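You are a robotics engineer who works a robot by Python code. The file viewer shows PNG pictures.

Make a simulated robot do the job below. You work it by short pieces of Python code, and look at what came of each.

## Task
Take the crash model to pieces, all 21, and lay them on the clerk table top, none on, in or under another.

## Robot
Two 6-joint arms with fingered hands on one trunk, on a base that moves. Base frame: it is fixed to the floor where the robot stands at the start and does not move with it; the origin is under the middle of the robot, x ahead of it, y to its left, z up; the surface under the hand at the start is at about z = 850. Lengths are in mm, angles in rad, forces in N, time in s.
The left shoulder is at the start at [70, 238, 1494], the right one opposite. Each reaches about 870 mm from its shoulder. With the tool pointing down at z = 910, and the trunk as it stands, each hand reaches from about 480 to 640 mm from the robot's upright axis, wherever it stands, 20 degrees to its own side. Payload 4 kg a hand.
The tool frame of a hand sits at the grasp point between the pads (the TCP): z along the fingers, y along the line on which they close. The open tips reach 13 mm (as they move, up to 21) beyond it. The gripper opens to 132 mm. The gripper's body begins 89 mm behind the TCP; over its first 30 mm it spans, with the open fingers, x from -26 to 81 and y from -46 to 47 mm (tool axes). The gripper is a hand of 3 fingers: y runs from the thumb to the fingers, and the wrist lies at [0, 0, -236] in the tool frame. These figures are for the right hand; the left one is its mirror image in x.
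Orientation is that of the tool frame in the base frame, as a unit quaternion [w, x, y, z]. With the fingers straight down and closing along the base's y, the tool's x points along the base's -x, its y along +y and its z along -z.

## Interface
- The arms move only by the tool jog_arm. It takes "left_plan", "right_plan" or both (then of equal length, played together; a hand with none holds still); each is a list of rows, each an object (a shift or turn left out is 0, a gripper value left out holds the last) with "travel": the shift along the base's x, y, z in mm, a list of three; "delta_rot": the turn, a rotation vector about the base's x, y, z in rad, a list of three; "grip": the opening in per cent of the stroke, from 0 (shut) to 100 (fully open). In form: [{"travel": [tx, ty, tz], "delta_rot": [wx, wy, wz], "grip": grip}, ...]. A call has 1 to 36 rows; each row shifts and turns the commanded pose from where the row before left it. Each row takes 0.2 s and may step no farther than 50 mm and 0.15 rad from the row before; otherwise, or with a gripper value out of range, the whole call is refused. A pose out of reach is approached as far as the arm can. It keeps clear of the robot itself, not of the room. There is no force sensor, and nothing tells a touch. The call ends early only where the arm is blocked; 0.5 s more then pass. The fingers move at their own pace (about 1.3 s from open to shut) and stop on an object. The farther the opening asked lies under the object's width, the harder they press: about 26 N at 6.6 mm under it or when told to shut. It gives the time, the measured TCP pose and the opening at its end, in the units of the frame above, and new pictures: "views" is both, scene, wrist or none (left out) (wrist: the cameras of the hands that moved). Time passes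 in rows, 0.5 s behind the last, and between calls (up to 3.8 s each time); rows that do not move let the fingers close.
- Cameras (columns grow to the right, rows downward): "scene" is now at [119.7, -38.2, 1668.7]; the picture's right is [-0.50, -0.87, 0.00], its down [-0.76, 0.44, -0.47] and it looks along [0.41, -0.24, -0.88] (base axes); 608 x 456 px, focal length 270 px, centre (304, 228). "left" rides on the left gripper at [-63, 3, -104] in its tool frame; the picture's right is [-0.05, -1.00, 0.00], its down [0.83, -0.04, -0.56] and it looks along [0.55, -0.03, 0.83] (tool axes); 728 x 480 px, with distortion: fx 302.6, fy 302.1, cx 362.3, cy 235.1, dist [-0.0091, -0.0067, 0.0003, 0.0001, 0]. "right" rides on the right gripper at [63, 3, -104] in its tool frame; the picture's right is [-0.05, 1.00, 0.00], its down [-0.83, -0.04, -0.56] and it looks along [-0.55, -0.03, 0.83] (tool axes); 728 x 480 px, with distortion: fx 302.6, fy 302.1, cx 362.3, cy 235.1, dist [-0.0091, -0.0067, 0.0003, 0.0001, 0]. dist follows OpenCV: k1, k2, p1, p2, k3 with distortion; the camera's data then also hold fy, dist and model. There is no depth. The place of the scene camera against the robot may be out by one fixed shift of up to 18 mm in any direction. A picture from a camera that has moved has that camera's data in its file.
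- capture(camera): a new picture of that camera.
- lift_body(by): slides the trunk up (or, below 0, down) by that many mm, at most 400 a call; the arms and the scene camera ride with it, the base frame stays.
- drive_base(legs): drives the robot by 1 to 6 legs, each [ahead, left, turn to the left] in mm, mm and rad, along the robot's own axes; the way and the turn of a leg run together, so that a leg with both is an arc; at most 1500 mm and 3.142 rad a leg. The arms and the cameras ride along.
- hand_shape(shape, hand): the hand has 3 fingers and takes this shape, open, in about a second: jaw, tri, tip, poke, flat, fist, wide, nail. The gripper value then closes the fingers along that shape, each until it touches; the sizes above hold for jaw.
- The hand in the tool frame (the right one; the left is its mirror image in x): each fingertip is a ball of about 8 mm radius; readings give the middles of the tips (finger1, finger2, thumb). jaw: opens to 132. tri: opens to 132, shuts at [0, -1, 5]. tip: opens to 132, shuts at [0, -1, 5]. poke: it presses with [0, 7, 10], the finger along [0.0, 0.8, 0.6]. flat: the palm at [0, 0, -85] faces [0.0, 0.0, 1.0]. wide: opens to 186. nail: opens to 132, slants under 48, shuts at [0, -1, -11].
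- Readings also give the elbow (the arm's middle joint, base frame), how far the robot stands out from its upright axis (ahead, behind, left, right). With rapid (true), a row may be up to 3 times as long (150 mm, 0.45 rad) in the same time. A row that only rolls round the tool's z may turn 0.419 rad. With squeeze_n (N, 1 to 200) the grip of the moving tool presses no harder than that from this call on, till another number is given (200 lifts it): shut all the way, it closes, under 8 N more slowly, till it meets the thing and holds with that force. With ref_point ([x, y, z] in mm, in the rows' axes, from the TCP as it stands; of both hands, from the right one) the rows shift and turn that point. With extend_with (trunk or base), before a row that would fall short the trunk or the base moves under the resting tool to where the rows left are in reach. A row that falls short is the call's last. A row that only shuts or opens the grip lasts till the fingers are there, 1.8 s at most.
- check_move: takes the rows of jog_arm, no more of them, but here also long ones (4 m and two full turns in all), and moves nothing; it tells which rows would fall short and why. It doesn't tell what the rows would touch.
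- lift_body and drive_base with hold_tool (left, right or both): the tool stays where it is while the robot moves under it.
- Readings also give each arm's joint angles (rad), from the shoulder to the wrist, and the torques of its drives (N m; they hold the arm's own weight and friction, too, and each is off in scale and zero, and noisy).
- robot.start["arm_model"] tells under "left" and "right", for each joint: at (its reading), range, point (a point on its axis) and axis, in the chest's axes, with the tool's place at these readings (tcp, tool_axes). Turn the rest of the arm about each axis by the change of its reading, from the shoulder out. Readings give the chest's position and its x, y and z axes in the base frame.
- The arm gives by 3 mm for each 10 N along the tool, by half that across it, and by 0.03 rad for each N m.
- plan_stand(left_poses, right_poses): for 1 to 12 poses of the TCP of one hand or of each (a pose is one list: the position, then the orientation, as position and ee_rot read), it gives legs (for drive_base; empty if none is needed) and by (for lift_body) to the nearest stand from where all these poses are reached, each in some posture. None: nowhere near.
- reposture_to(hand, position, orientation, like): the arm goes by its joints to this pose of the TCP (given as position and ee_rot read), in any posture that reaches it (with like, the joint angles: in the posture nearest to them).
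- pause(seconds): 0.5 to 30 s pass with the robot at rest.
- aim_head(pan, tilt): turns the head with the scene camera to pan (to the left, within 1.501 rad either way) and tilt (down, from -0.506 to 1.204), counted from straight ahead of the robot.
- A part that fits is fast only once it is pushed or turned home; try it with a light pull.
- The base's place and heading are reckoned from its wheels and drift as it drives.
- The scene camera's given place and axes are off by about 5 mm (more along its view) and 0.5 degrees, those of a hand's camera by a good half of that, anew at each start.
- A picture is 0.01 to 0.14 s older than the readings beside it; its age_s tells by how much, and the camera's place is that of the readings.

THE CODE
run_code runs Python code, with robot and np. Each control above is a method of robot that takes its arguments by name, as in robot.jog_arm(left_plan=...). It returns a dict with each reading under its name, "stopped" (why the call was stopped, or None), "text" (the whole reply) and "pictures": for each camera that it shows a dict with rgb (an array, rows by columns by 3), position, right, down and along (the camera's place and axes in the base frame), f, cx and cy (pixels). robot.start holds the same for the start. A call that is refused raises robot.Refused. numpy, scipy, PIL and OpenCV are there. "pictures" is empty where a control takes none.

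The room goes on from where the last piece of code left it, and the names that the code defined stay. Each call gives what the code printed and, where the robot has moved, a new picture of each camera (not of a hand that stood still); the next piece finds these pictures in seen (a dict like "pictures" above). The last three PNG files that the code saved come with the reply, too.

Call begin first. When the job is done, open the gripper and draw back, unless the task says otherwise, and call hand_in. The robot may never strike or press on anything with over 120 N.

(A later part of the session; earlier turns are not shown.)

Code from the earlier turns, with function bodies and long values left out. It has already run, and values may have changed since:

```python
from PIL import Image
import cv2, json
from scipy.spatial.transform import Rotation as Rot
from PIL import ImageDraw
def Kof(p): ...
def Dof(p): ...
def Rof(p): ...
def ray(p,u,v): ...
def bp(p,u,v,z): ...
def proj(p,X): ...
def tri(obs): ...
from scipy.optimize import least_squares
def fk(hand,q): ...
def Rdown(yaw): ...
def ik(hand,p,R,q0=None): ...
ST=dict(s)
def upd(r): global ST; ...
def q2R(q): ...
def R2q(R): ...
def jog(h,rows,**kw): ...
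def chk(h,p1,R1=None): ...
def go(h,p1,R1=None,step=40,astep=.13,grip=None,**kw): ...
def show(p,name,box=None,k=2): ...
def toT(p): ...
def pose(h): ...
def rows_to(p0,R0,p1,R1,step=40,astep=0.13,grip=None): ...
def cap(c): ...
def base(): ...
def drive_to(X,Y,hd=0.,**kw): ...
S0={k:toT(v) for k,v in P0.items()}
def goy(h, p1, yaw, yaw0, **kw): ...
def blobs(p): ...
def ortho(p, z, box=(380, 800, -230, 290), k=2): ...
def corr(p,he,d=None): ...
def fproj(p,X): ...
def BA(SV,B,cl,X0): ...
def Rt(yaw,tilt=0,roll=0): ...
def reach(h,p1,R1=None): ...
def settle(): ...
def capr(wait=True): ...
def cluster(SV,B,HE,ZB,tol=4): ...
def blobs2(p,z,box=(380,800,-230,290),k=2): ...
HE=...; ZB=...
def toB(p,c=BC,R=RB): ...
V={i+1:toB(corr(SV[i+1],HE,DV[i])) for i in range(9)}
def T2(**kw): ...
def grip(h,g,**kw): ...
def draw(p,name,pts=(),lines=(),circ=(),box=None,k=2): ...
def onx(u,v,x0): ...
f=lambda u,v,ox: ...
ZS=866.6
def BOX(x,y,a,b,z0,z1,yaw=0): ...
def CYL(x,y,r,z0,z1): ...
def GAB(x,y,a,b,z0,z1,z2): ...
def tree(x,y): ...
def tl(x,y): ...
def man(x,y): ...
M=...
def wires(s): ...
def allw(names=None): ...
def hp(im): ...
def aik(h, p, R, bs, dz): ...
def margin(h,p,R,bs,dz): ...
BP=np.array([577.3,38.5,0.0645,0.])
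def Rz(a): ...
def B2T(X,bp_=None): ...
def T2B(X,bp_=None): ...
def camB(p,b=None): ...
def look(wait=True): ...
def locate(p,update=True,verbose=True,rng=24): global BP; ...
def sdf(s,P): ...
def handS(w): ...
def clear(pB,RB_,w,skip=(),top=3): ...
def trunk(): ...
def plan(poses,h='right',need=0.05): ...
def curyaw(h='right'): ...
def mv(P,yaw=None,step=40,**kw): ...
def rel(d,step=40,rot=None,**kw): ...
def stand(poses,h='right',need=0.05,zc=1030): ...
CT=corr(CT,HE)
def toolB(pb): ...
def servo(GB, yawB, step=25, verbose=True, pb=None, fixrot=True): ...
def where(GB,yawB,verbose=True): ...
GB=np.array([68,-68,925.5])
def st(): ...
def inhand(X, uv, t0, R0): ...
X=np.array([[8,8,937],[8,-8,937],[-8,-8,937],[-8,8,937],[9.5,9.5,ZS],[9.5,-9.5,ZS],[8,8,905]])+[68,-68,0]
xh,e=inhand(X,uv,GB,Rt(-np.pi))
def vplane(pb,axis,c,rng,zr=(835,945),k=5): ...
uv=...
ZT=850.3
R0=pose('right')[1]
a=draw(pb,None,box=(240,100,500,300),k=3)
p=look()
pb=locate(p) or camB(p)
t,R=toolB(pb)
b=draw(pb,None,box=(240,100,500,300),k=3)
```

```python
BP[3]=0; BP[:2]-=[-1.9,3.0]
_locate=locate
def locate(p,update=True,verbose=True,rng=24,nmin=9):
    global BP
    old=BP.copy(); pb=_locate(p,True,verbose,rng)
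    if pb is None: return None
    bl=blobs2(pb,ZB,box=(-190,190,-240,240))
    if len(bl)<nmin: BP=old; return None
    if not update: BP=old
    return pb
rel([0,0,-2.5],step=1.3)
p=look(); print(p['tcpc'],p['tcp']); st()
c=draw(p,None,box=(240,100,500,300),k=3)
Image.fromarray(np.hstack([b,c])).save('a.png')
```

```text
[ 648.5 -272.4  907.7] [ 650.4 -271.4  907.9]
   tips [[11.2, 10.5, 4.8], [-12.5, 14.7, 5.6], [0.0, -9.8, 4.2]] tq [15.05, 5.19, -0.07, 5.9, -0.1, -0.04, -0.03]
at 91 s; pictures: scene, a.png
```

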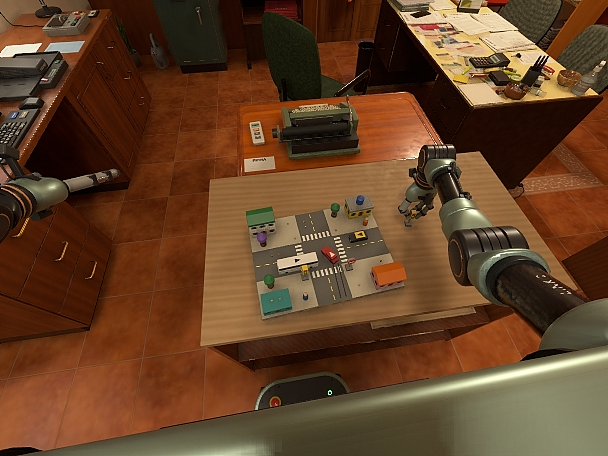

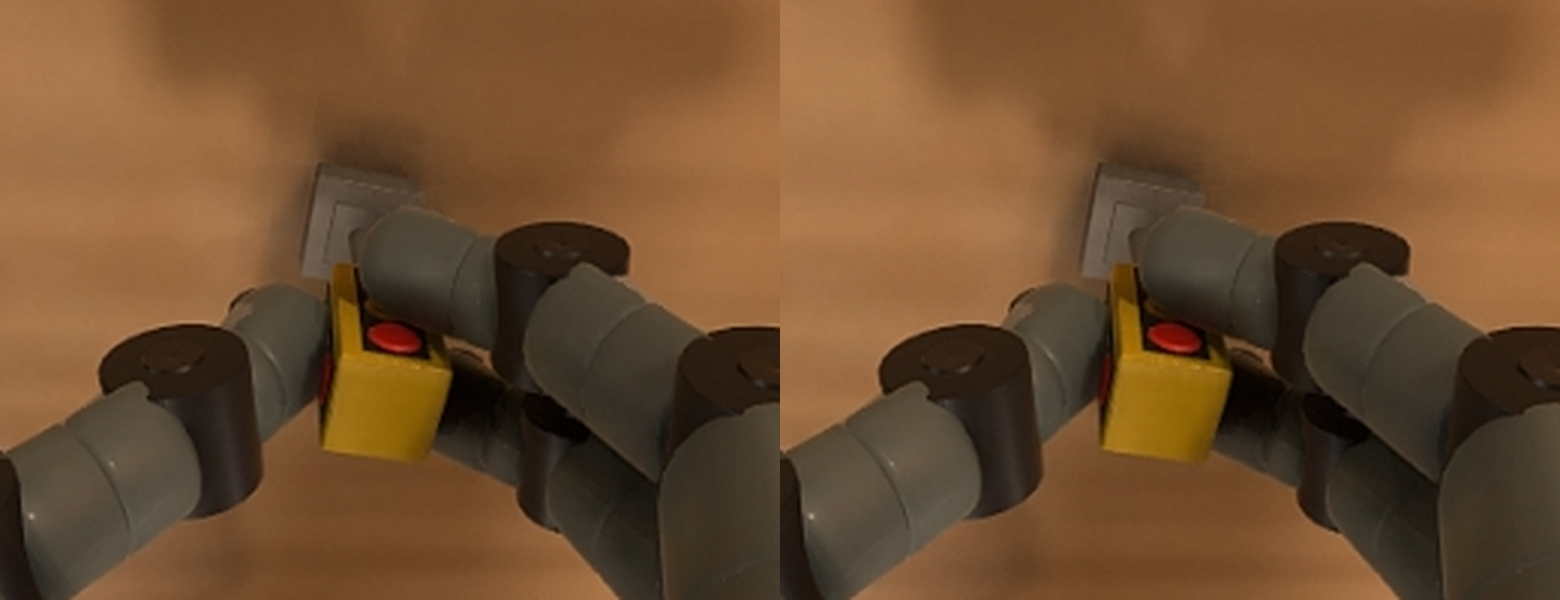

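```python
def fz():
    # downward load at the TCP that would explain the shoulder and elbow torques (offset by the arm's weight)
    q=ST['right_joint angles']; tq=np.array(ST['right_joint torques']); p0=fk('right',q)[0]; J=[]
    for i in(0,1,3):
        q2=np.array(q); q2[i]+=1e-3; J.append((fk('right',q2)[0][2]-p0[2]))
    J=np.array(J); return float(J@tq[[0,1,3]]/(J@J))
def touch(maxd=8,step=1.5,thr=2.2,f0=None):
    f0=fz() if f0 is None else f0; log=[]; d=0
    while d<maxd:
        rel([0,0,-step]); d+=step; f=fz(); log.append((round(pose('right')[0][2],1),round(f0-f,1)))
        if f0-f>thr: break
    print('  touch',[(float(a),b) for a,b in log]); return f0-f>thr
touch(6)
p=look(); print(p['tcpc'],p['tcp']); st()
c=draw(p,None,box=(240,100,500,300),k=3)
Image.fromarray(np.hstack([b,c])).save('a.png')
```

```text
touch [(907.2, 0.7), (905.8, 2.4)]
[ 648.5 -274.   905.6] [ 649.  -270.8  905.7]
   tips [[12.1, 9.0, 3.4], [-12.5, 14.7, 5.6], [0.1, -9.0, 3.1]] tq [13.77, 4.21, 0.07, 4.98, 0.01, 0.14, -0.03]
at 93 s; pictures: scene, a.png
```

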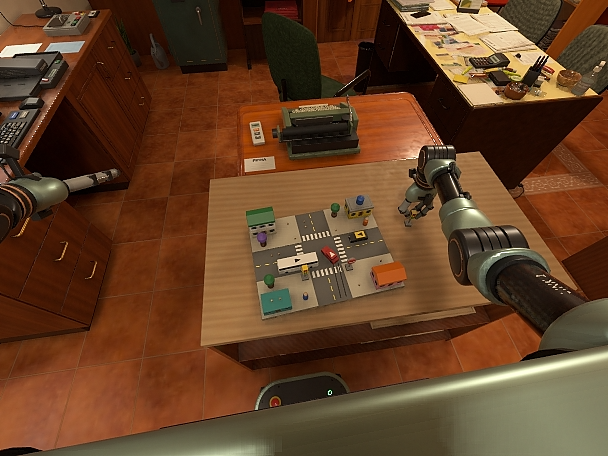

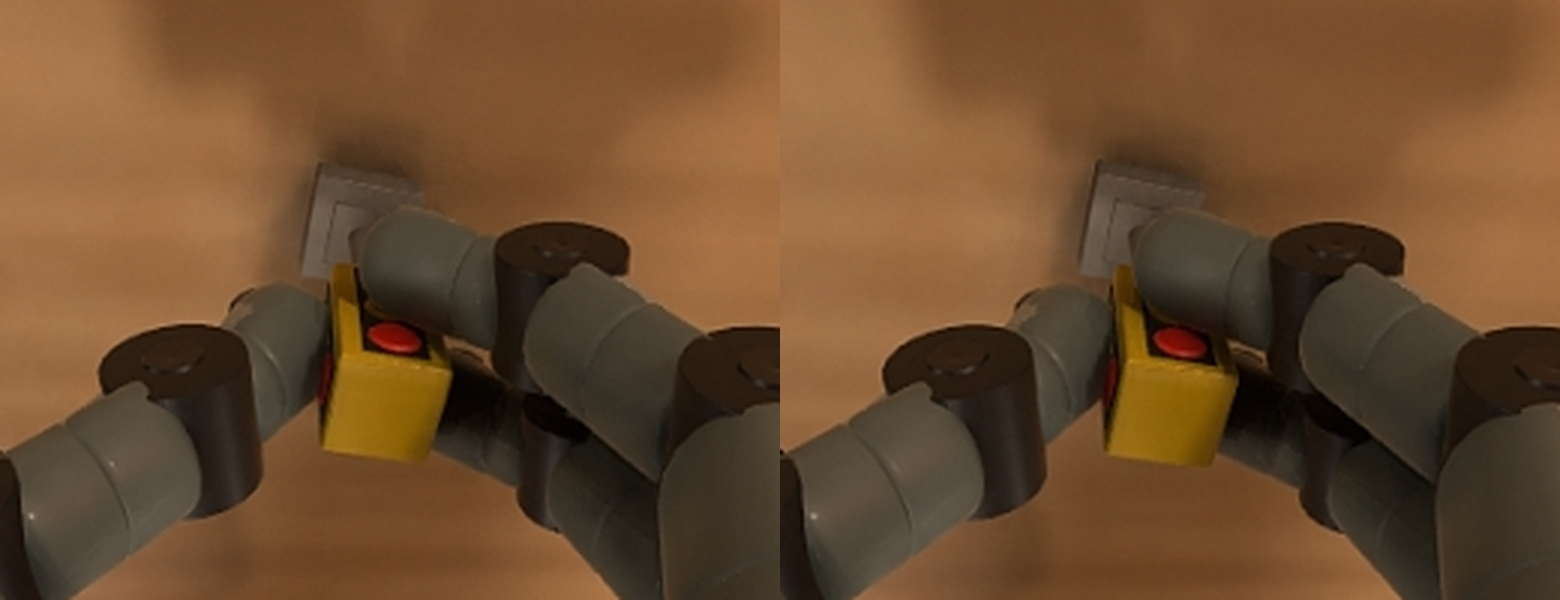

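```python
jog('right',[dict(grip=g) for g in(8,12,17,24,33)]); p=look(); a=draw(p,None,box=(240,100,500,300),k=3)
rel([0,0,60],step=15); mv([640,-270,1010]); p=look(); pb=locate(p); b=draw(p,None,box=(240,30,500,230),k=3)
Image.fromarray(np.hstack([a,b])).save('a.png')
```

```text
board 22/23: d=(-0.5 1.4 0.0010 z-0.4) tilt(0.000 -0.000) res 0.11
at 98 s; pictures: scene, right, a.png
```

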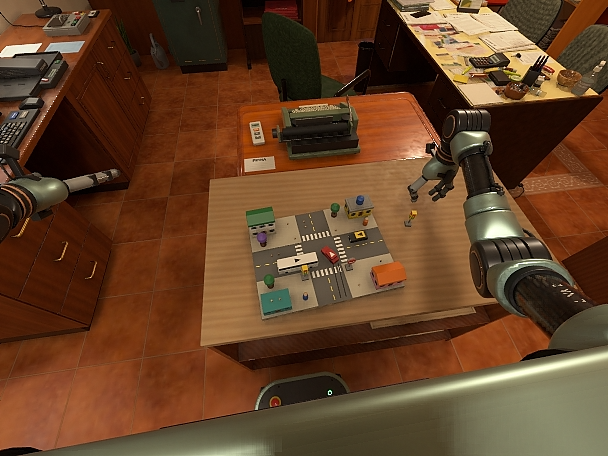

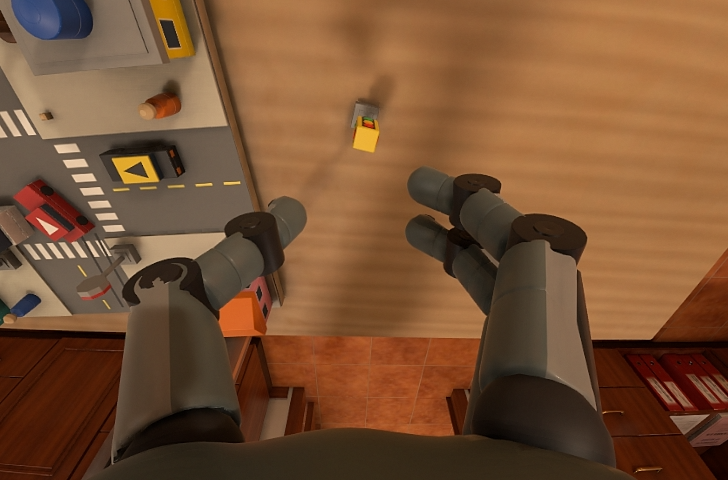

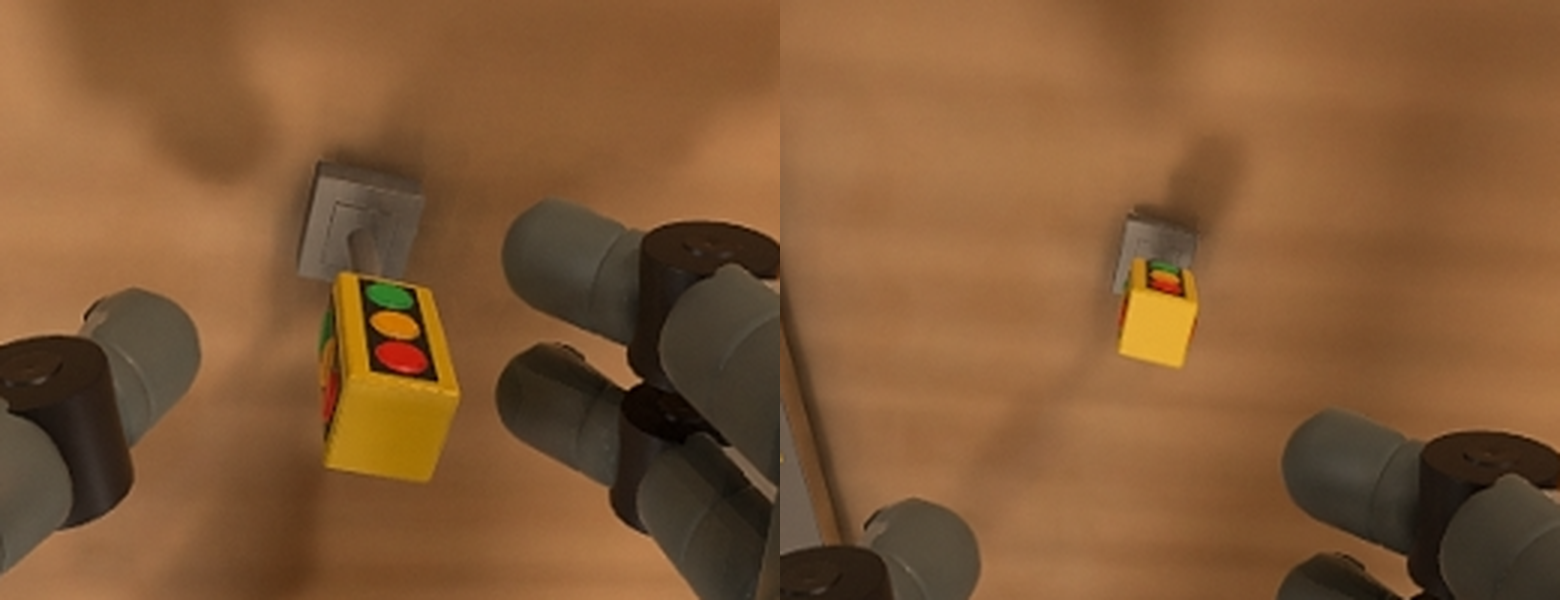

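```python
import copy
ONB=set(M); DONE={}
def shiftM(name,GB,yawB,tB,yaw2,dz):
    for s_ in M[name]:
        d=Rz(yaw2-yawB)[:2,:2]@(np.array([s_['x'],s_['y']])-GB[:2]); s_['x'],s_['y']=tB[:2]+d
        if 'yaw' in s_: s_['yaw']+=yaw2-yawB
        for k in('z0','z1','z2'):
            if k in s_: s_[k]+=dz
shiftM('tl1',GB,0,bp(pb,365,114,ZT+5),0,ZT-ZS); ONB.discard('tl1'); DONE['tl1']=1
H={}
ZC=1015
def pct(w): return w/1.32
def tilefig(ims,name='a.png',cols=2):
    ims=[np.array(i) for i in ims]
    while len(ims)%cols: ims.append(np.zeros_like(ims[0]))
    Image.fromarray(np.vstack([np.hstack(ims[i:i+cols]) for i in range(0,len(ims),cols)])).save(name)
CB=(182,60,542,330)
def measure(verbose=True):
    p=look(); pb=locate(p,verbose=False)
    ok=pb is not None
    if not ok: pb=camB(p)
    t,R=toolB(pb); return pb,t,R,ok
def approach(name,GB,yawB,w,PT=None,zh=None):
    GB=np.array(GB,float); zh=zh or max(ZC,GB[2]+70)
    cl=[clear(GB+[0,0,d],Rt(yawB),w,skip=[name],top=1)[0] for d in(0,15,30,60)]; own=min((sdf(s_,handS(w)[:,:3]@Rt(yawB).T+GB)-handS(w)[:,3]).min() for s_ in M[name])
    print('clear',cl,'own',round(own,1)); assert min(c[1] for c in cl)>0.5 and own>2
    G=B2T(GB); poses=[(G,Rt(0)),(np.r_[G[:2],zh],Rt(0))]
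    if PT is not None:
        p2=poses+[(np.r_[PT,GB[2]-min(s_['z0'] for s_ in M[name])+ZT-4],Rt(0)),(np.r_[PT,ZC],Rt(0))]
        r=plan(p2)
        if r is not None and r[4]>0.06: poses=p2
    stand(poses)
    mv(np.r_[B2T(GB)[:2],zh],yawB+BP[2],grip=pct(w))
    H.update(name=name,GB=GB,yawB=yawB,w=w,PT=PT)
    p=look(); pb=locate(p); assert pb is not None,'no fix'
    H['hover']=pb
    top=max(s_.get('z2',s_['z1']) for s_ in M[name]); z1=max(GB[2]+25,top+20)
    servo(np.r_[GB[:2],z1],yawB,pb=pb); pb,t,R,ok=measure(); print('  above',ok,t-np.r_[GB[:2],z1])
    H['above']=pb
    return pb
def descend():
    GB,yawB=H['GB'],H['yawB']
    servo(GB,yawB,step=12,pb=H['above']); pb,t,R,ok=measure(); e=t-GB; print('  at',ok,e)
    if ok and np.abs(e).max()>1.3:
        servo(GB,yawB,pb=pb,fixrot=False); pb,t,R,ok=measure(); print('  at',ok,t-GB)
    H['t']=t; H['at']=pb; return pb
def pull(sq=12,d=14,step=2):
    grip('right',0,squeeze_n=sq); p=look(); H['closed']=camB(p); print('  closed',ST['right_opening'],ST['right_fingertips']); f0=fz(); log=[]
    for i in range(2):
        rel([0,0,3],step=1.5); log.append(round(fz()-f0,1))
        if log[-1]>14: print('  heavy',log); return None
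    rel([0,0,d-6],step=step); log.append(round(fz()-f0,1))
    p=look(); pb=locate(p) or camB(p); print('  load',log,'open',ST['right_opening'],ST['right_fingertips']); H['up']=pb
    return pb
def fig(*keys,box=CB,k=2.2,name='a.png',wire=('hover','above','at')):
    tilefig([draw(H[q],None,lines=allw([H['name']]) if q in wire else (),box=box,k=k) for q in keys],name)
M['tank']=[CYL(127.5,-162.3,11,916,934),CYL(127.5,-162.3,5,934,939)]
approach('tank',[127.5,-162.3,931],-np.pi,46,PT=(590,-270))
fig('hover','above',box=(132,0,592,300),k=2)
```

```text
clear [('flat', 2.0), ('flat', 17.0), ('flat', 32.0), ('flat', 62.0)] own 12.2
stand 70 160 -120 margin 0.11
trunk -83 tcp [ 629.6 -171.8 1030.1]
board 27/30: d=(-1.0 -2.2 -0.0004 z0.1) tilt(0.000 0.001) res 0.08
  above True [ 0.5 -0.9 -0.1]
at 105 s; pictures: scene, right, left, a.png
```

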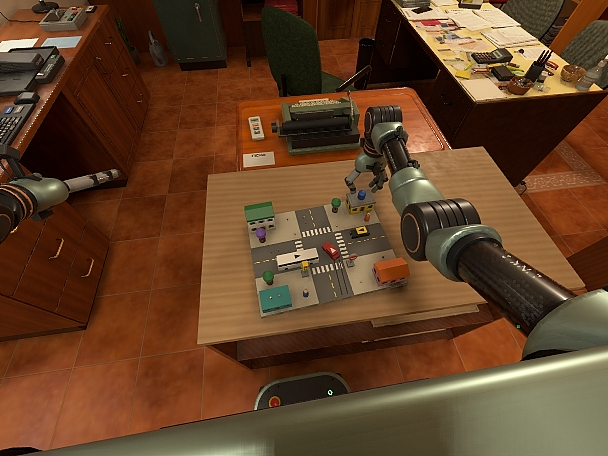

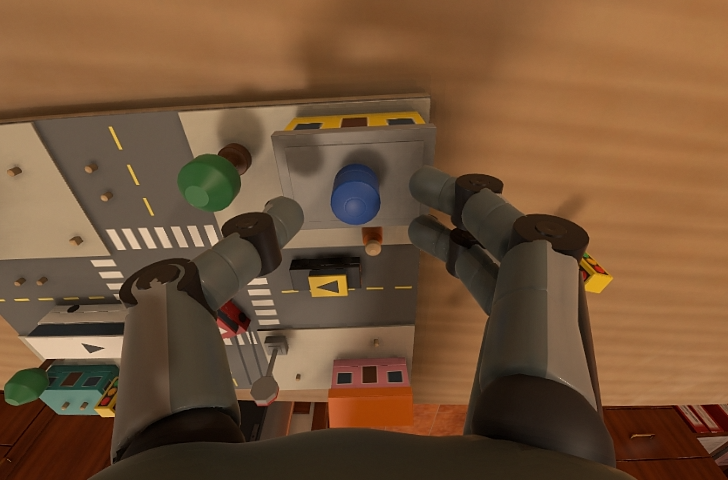

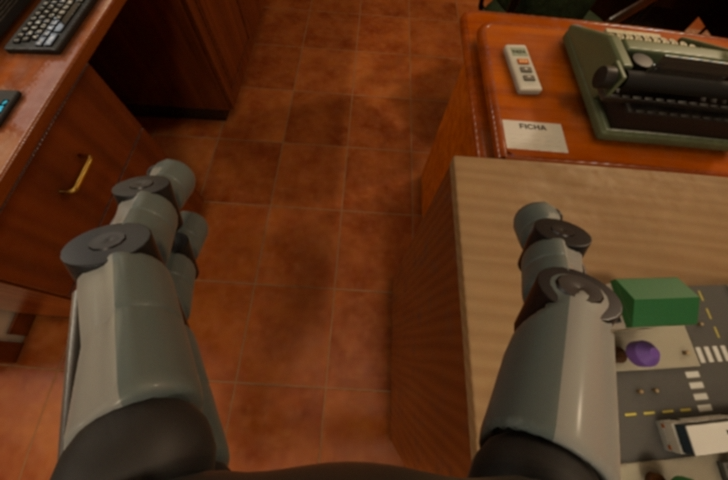

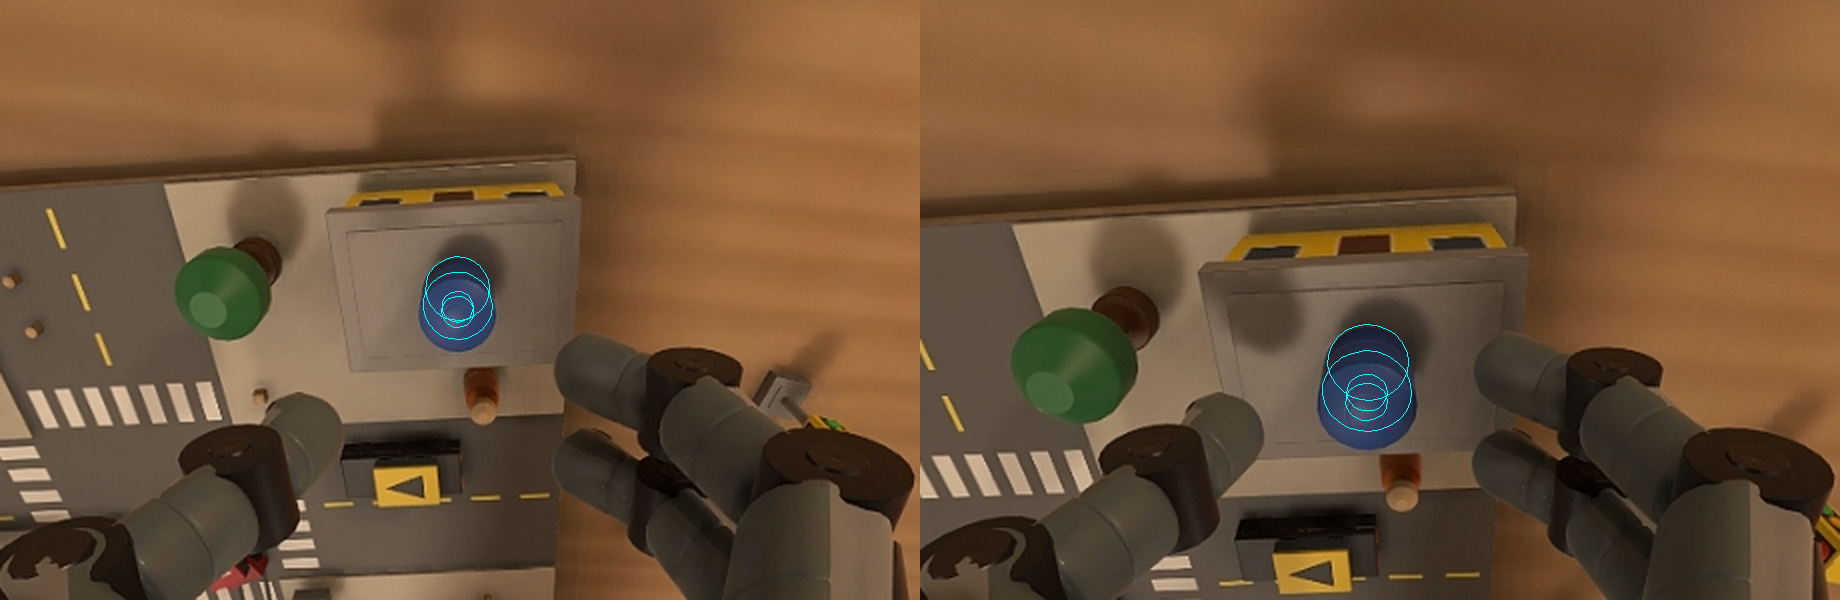

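```python
M['tank']=[CYL(127,-162,11,916.5,940),CYL(127,-162,4.5,940,945)]
def zoom(pb,name,k=6,half=42,wire=True):
    ss=M[name]; c=fproj(pb,[[ss[0]['x'],ss[0]['y'],(min(s_['z0'] for s_ in ss)+max(s_.get('z2',s_['z1']) for s_ in ss))/2]])[0].round().astype(int)
    return draw(pb,None,lines=allw([name]) if wire else (),box=(c[0]-half,c[1]-half,c[0]+half,c[1]+half),k=k)
tilefig([zoom(H['above'],'tank',5),zoom(V[9],'tank',5),zoom(V[1],'tank',5),zoom(V[8],'tank',5),
 zoom(H['above'],'tree1',5),zoom(V[9],'tree1',5),zoom(V[1],'tree1',5),zoom(V[6],'tree2',5),
 zoom(H['above'],'stop',5),zoom(V[9],'stop',5),zoom(V[1],'stop',5),zoom(toB(corr(S0['right'],HE)),'stop',5)],cols=4)
print(trunk())
```

```text
-83.09999999999991
at 105 s; pictures: a.png
```

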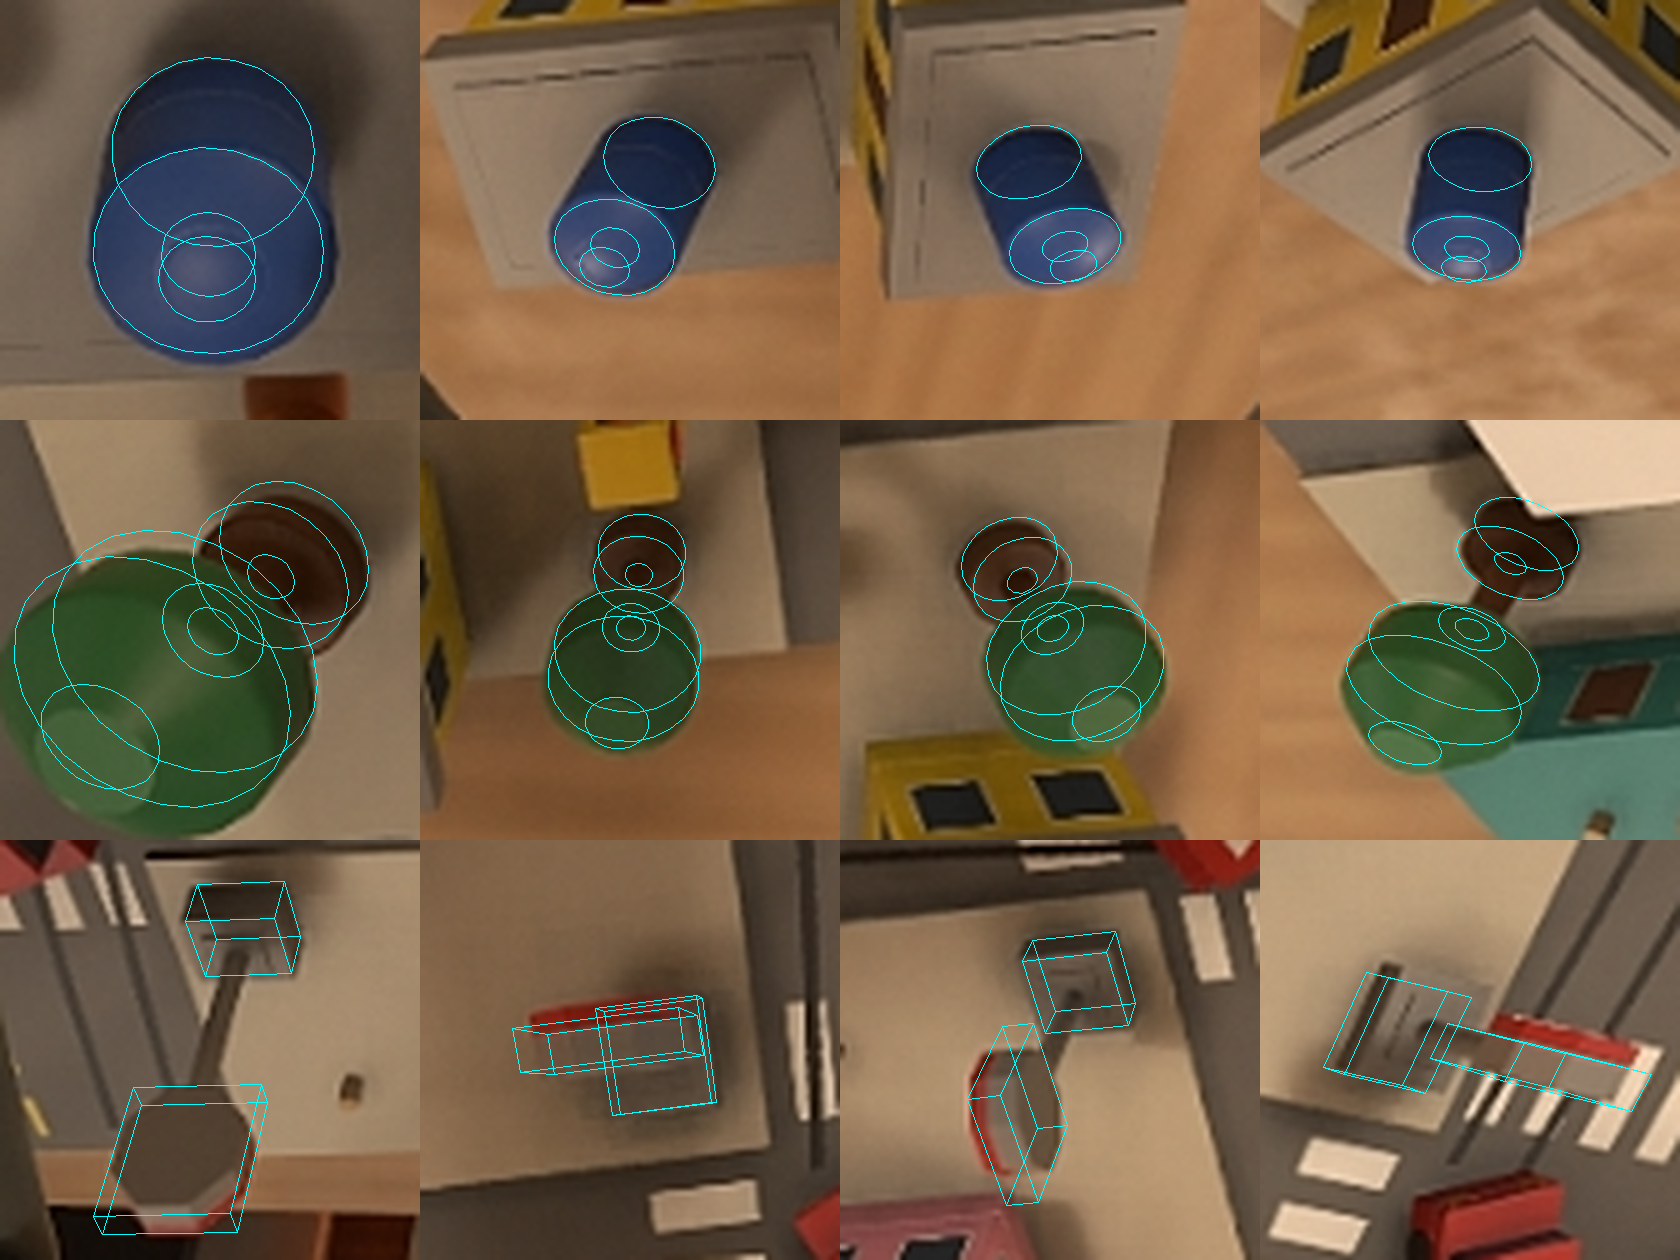

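```python
M['tank']=[CYL(126.8,-162.2,12,916.5,940),CYL(126.8,-162.2,4.5,940,945)]
def tree(x,y): return [CYL(x,y,10,ZS,ZS+9),CYL(x,y,3,ZS+9,897),CYL(x,y,15.5,905,918),CYL(x,y,7,897,927)]
M['tree1']=tree(129.5,-80);M['tree2']=tree(-70.2,171);M['tree3']=tree(70.3,170.5)
M['stop']=[BOX(-68,-68,9.5,9.5,ZS,ZS+9),BOX(-70.3,-68,4.3,12.3,906,930)]
H['GB']=np.array([126.8,-162.2,933.5])
descend(); pull(12); fig('at','closed','up')
```

```text
at True [ 1.8 -0.2 -0.1]
  at True [ 0.4  0.1 -0.1]
  closed 16.4 [[11.9, 12.7, 3.9], [-12.0, 15.6, 5.1], [0.2, -17.1, 3.6]]
board 22/23: d=(1.4 2.1 0.0005 z0.1) tilt(0.001 -0.000) res 0.12
  load [0.2, 0.4, 0.4] open 16.4 [[11.9, 12.7, 3.9], [-12.0, 15.6, 5.1], [0.2, -17.1, 3.6]]
at 114 s; pictures: scene, right, a.png
```

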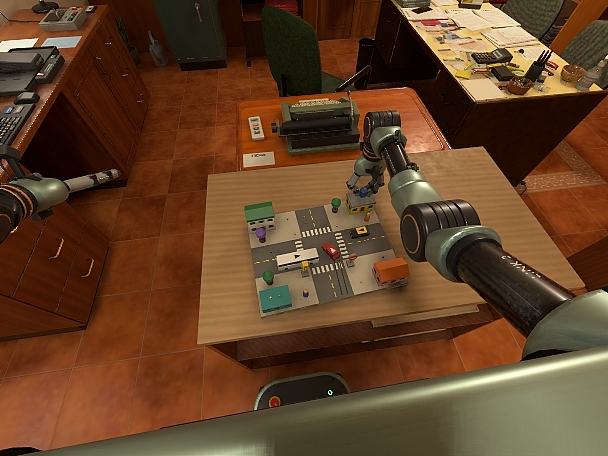

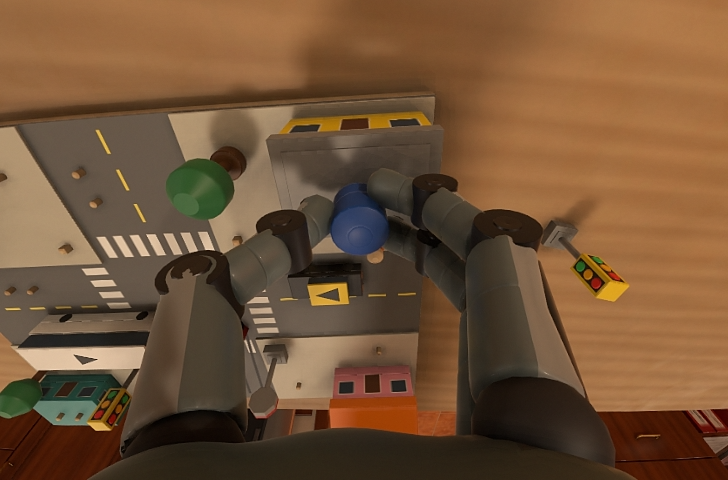

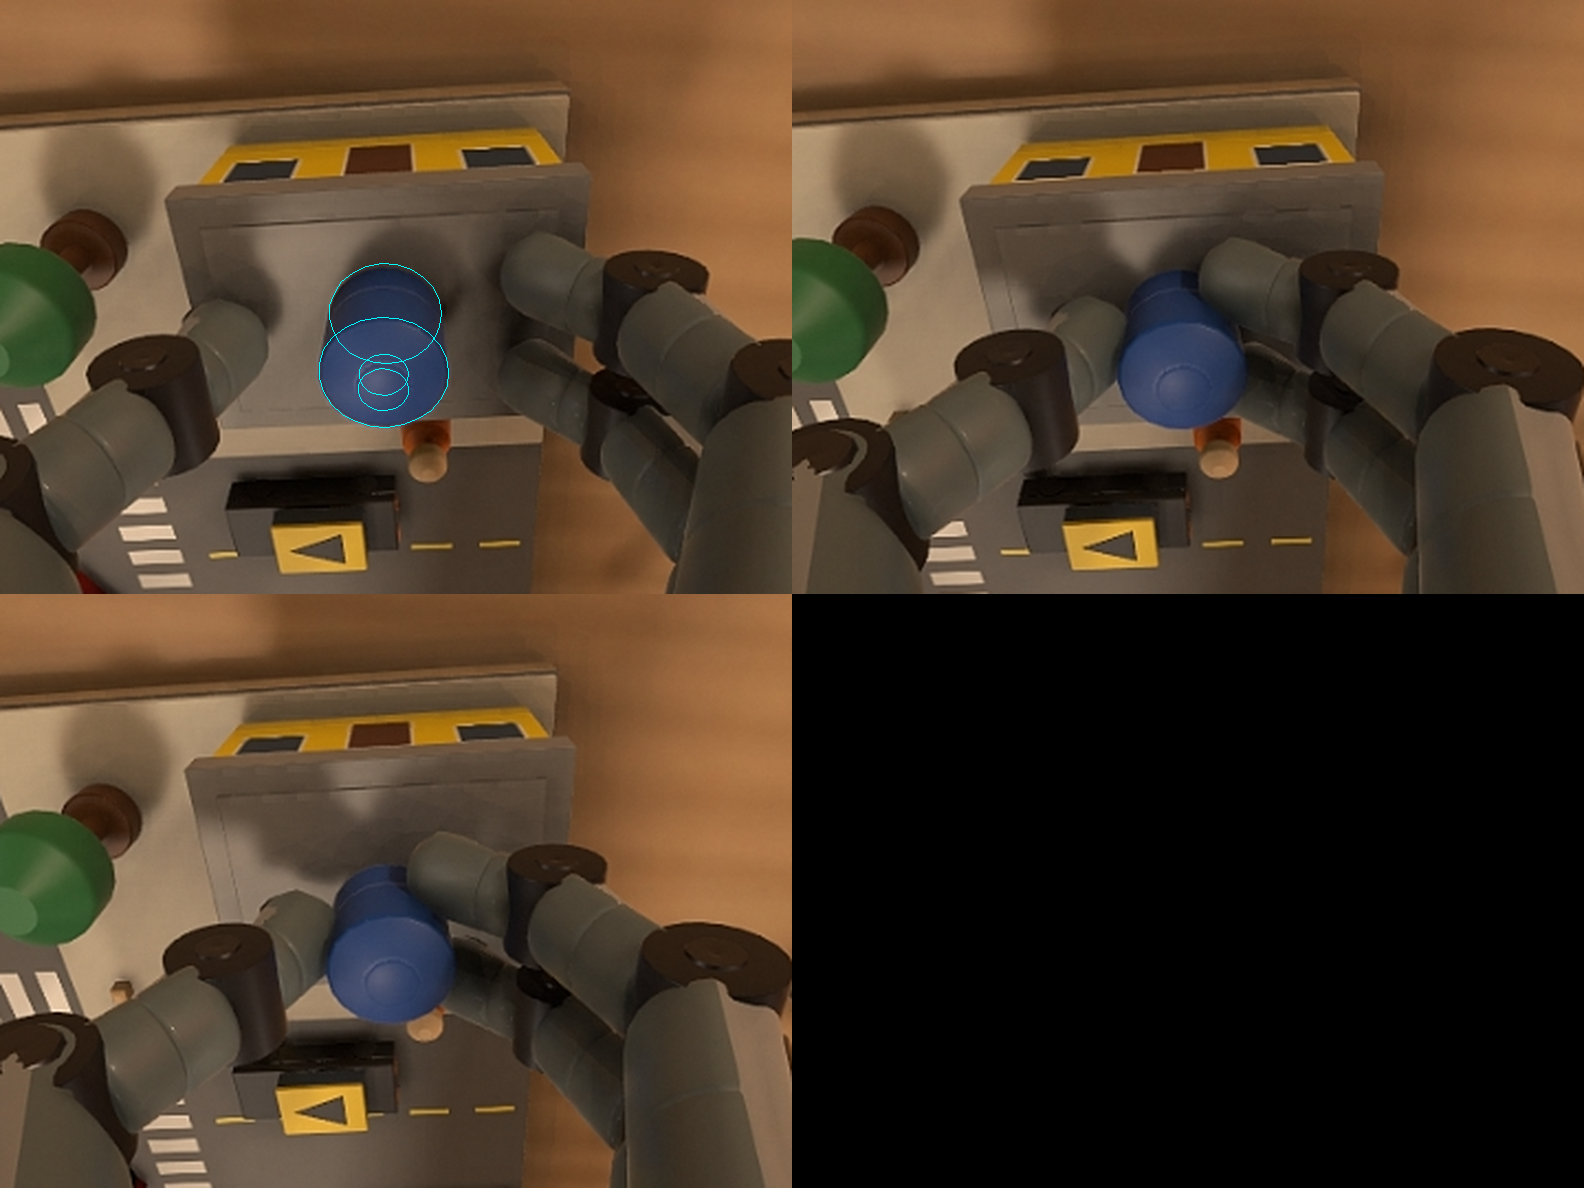

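```python
def place(PT=None,yaw=None,wo=None,tilt=None,pre=4,maxd=10):
    name=H['name']; PT=np.array(PT if PT is not None else H['PT'],float); wo=wo or H['w']
    yaw=H['yawB'] if yaw is None else yaw   # in T
    zb=min(s_['z0'] for s_ in M[name]); hz=H['t'][2]-zb; zp=ZT+hz; zc=max(ZC,965+hz)
    PBt=T2B(np.r_[PT,zp]); PBt[2]=zp
    cl=[clear(PBt+[0,0,d],Rt(yaw-BP[2]),wo,skip=[name],top=1)[0] for d in(0,20,40)]; print('place clear',cl); assert min(c[1] for c in cl)>5
    p0=pose('right')[0]
    if p0[2]<zc-5: rel([0,0,zc-p0[2]],step=15)
    stand([(np.r_[PT,zp-5],Rt(0)),(np.r_[PT,zc],Rt(0))],zc=max(zc,1020))
    mv(np.r_[PT,zc],yaw,step=30); p=look(); pb=locate(p,verbose=False); H['over']=pb or camB(p)
    o=ST['right_opening']; print('  over, open',o)
    t=p['tcpc']; R=pose('right')[1]; Rw=Rt(yaw)
    if tilt is not None: Rw=Rw@Rot.from_rotvec(tilt).as_matrix()
    rel(np.r_[PT,zp+25]-t,step=25,rot=Rot.from_matrix(Rw@R.T).as_rotvec()); p=look(); t=(p['tcpc']+p['tcp'])/2
    rel([0,0,zp+pre-t[2]],step=6); print('  expect',round(zp,1))
    ok=touch(maxd); p=look(); H['down']=camB(p); H.update(PTr=(p['tcpc']+p['tcp'])/2,yaw2=yaw,zc=zc,wo=wo,zb=zb)
    return ok
def release():
    name=H['name']; o=ST['right_opening']; wo=H['wo']
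    jog('right',[dict(grip=float(pct(min(wo,o+d)))) for d in(4,8,14,22,wo)]); p=look(); H['open']=camB(p)
    rel([0,0,30],step=10); rel([0,0,ZC-pose('right')[0][2]],step=30)
    shiftM(name,H['GB'],H['yawB'],T2B(H['PTr']),H['yaw2']-BP[2],ZT-H['zb']); ONB.discard(name); DONE[name]=1
    p=look(); H['after']=locate(p,verbose=False) or camB(p); print('done',len(DONE),name)
if place(): release(); fig('over','down','open','after',wire=('after',),k=1.8)
```

```text
place clear [('tl1', 33.1), ('tl1', 34.7), ('tl1', 34.2)]
stand 68 160 -80 margin 0.1
trunk -83 tcp [ 626.1 -170.5 1019.1]
  over, open 16.0
  expect 867.2
  touch [(869.6, -0.1), (868.8, -0.4), (867.8, 1.0), (866.4, -0.4), (865.0, -0.4), (864.5, 1.5), (864.2, 4.5)]
done 2 tank
at 132 s; pictures: scene, right, left, a.png
```

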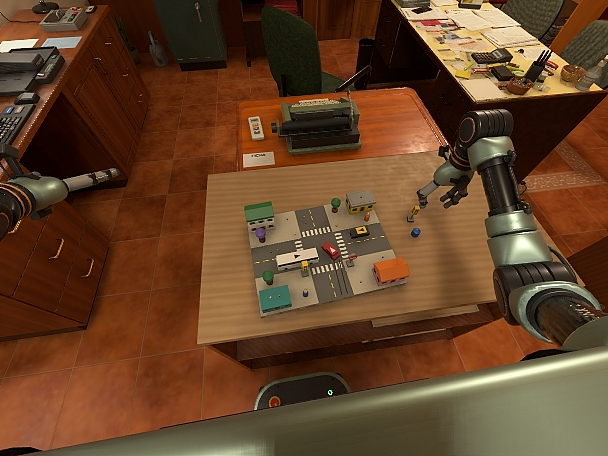

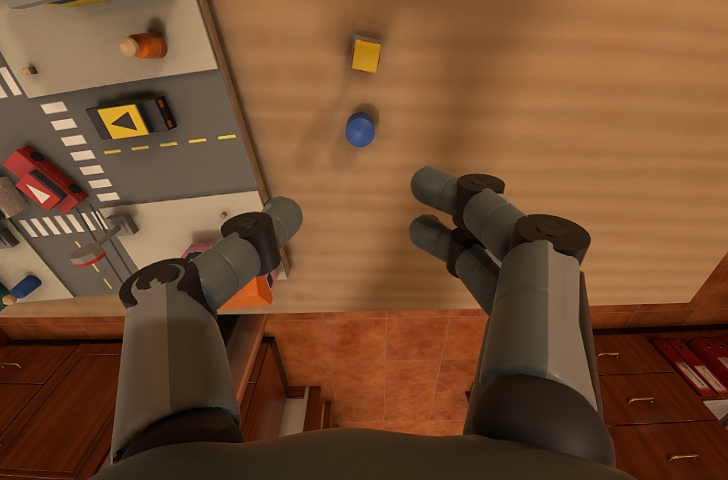

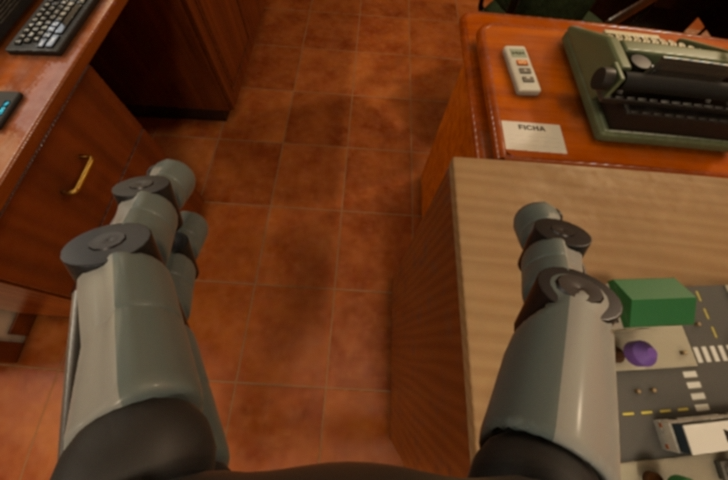

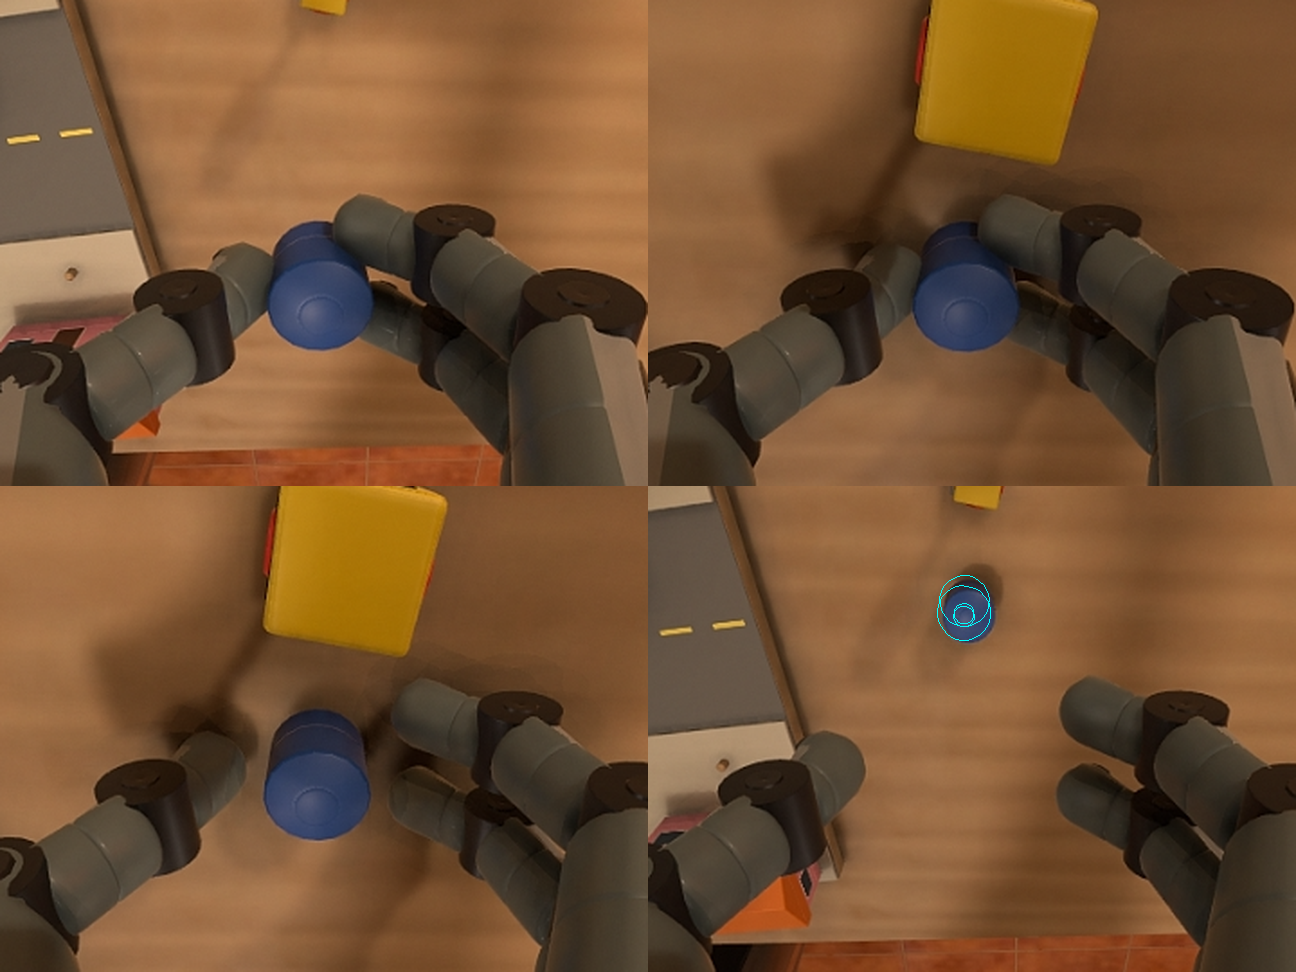

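```python
CT['position']=CT['position']+np.array([-1.4,0,0]); ZT=848.6
_stand=stand
def stand(poses,h='right',need=0.05,zc=1030):
    if min(margin(h,p,R,base()[:2],trunk()) for p,R in poses)>0.055: return
    _stand(poses,h,need,zc)
approach('tree1',[129.5,-80,914],-np.pi/2,50,PT=(530,-270))
descend(); fig('hover','above','at',k=1.8)
```

```text
clear [('flat', 21.3), ('flat', 22.4), ('flat', 29.4), ('flat', 52.7)] own 9.7
stand 70 200 -120 margin 0.1
base [ 70.2 196.9] -0.006
trunk -86 tcp [ 632.1 -127.9 1031. ]
board 22/22: d=(-1.8 -0.0 -0.0002 z-0.0) tilt(0.000 0.001) res 0.08
  above True [ 0.9 -0.3 -0.2]
  at True [ 0.1  0.4 -1. ]
at 142 s; pictures: scene, right, left, a.png
```

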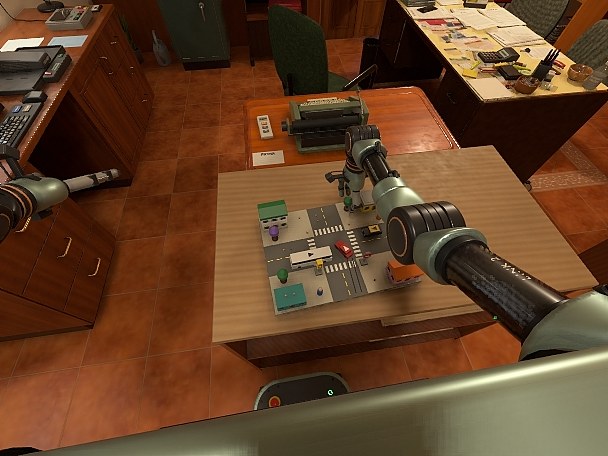

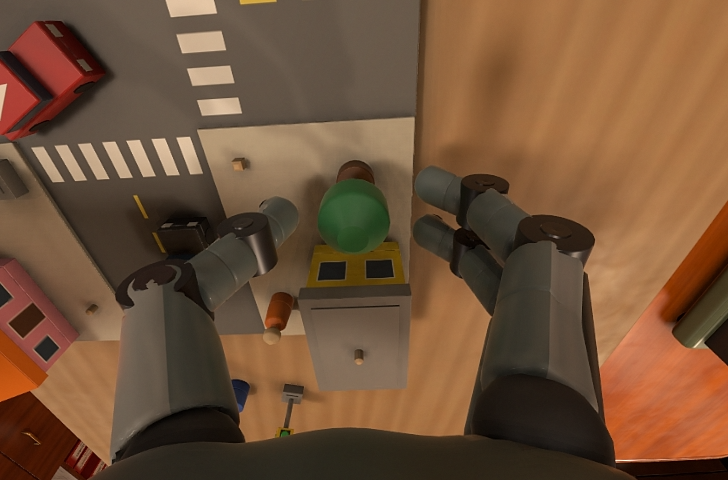

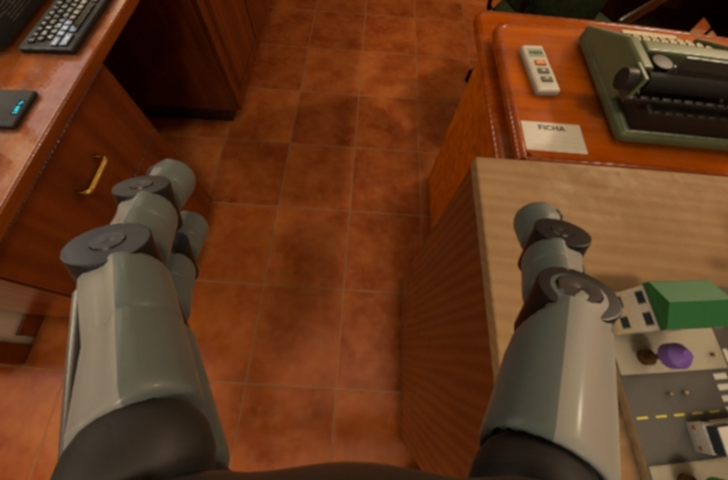

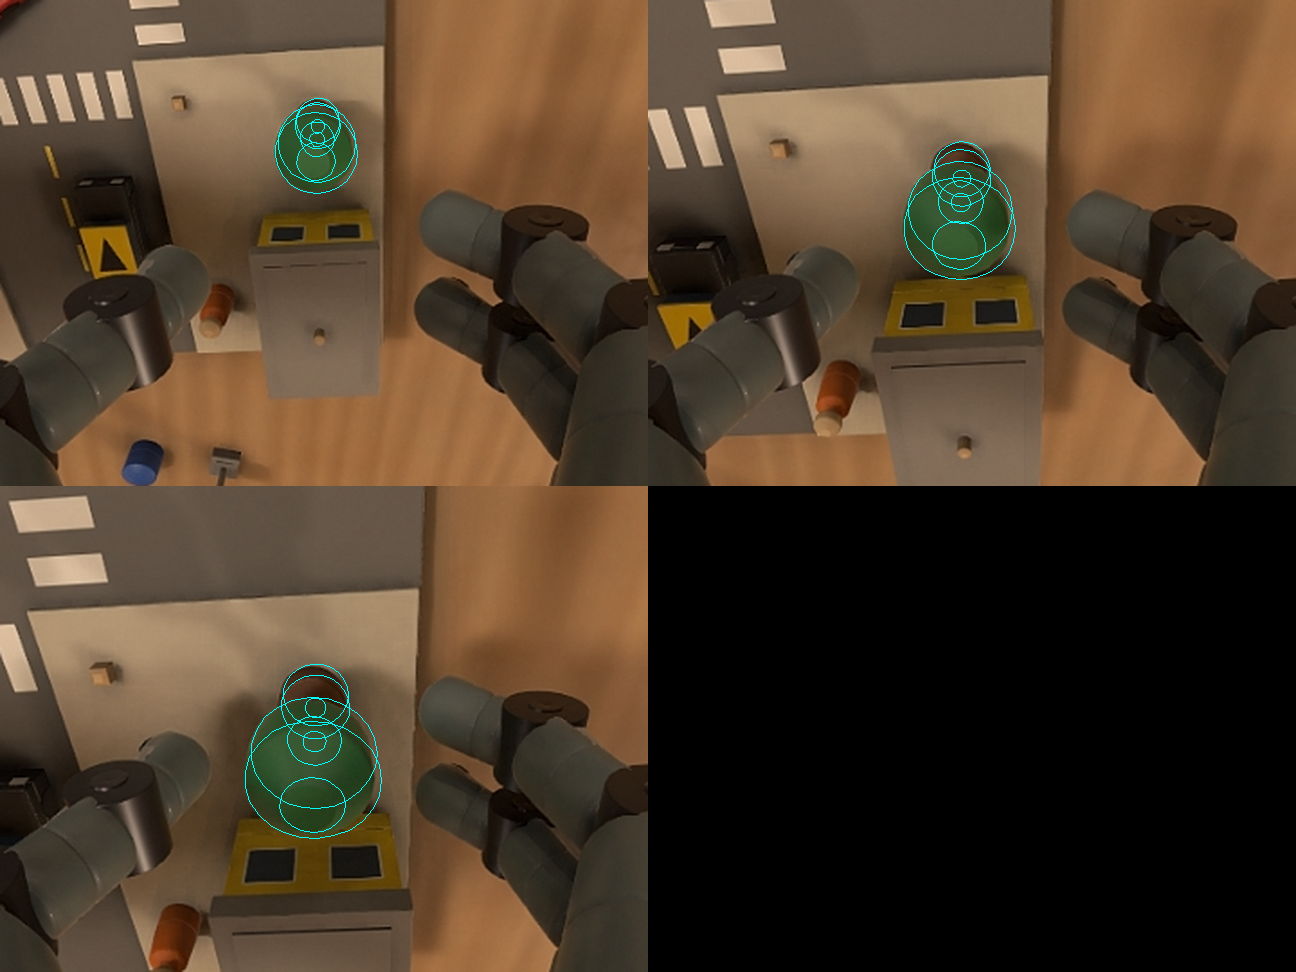

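```python
pull(10); fig('closed','up',k=2)
```

```text
closed 23.3 [[11.6, 19.0, 4.9], [-11.9, 18.2, 4.8], [-0.9, -19.7, 3.3]]
board 12/14: d=(0.2 -1.7 -0.0004 z-0.5) tilt(0.001 -0.002) res 0.11
  load [-0.9, -0.2, -0.8] open 23.3 [[11.6, 19.0, 4.9], [-11.9, 18.2, 4.8], [-0.9, -19.7, 3.3]]
at 147 s; pictures: scene, right, a.png
```

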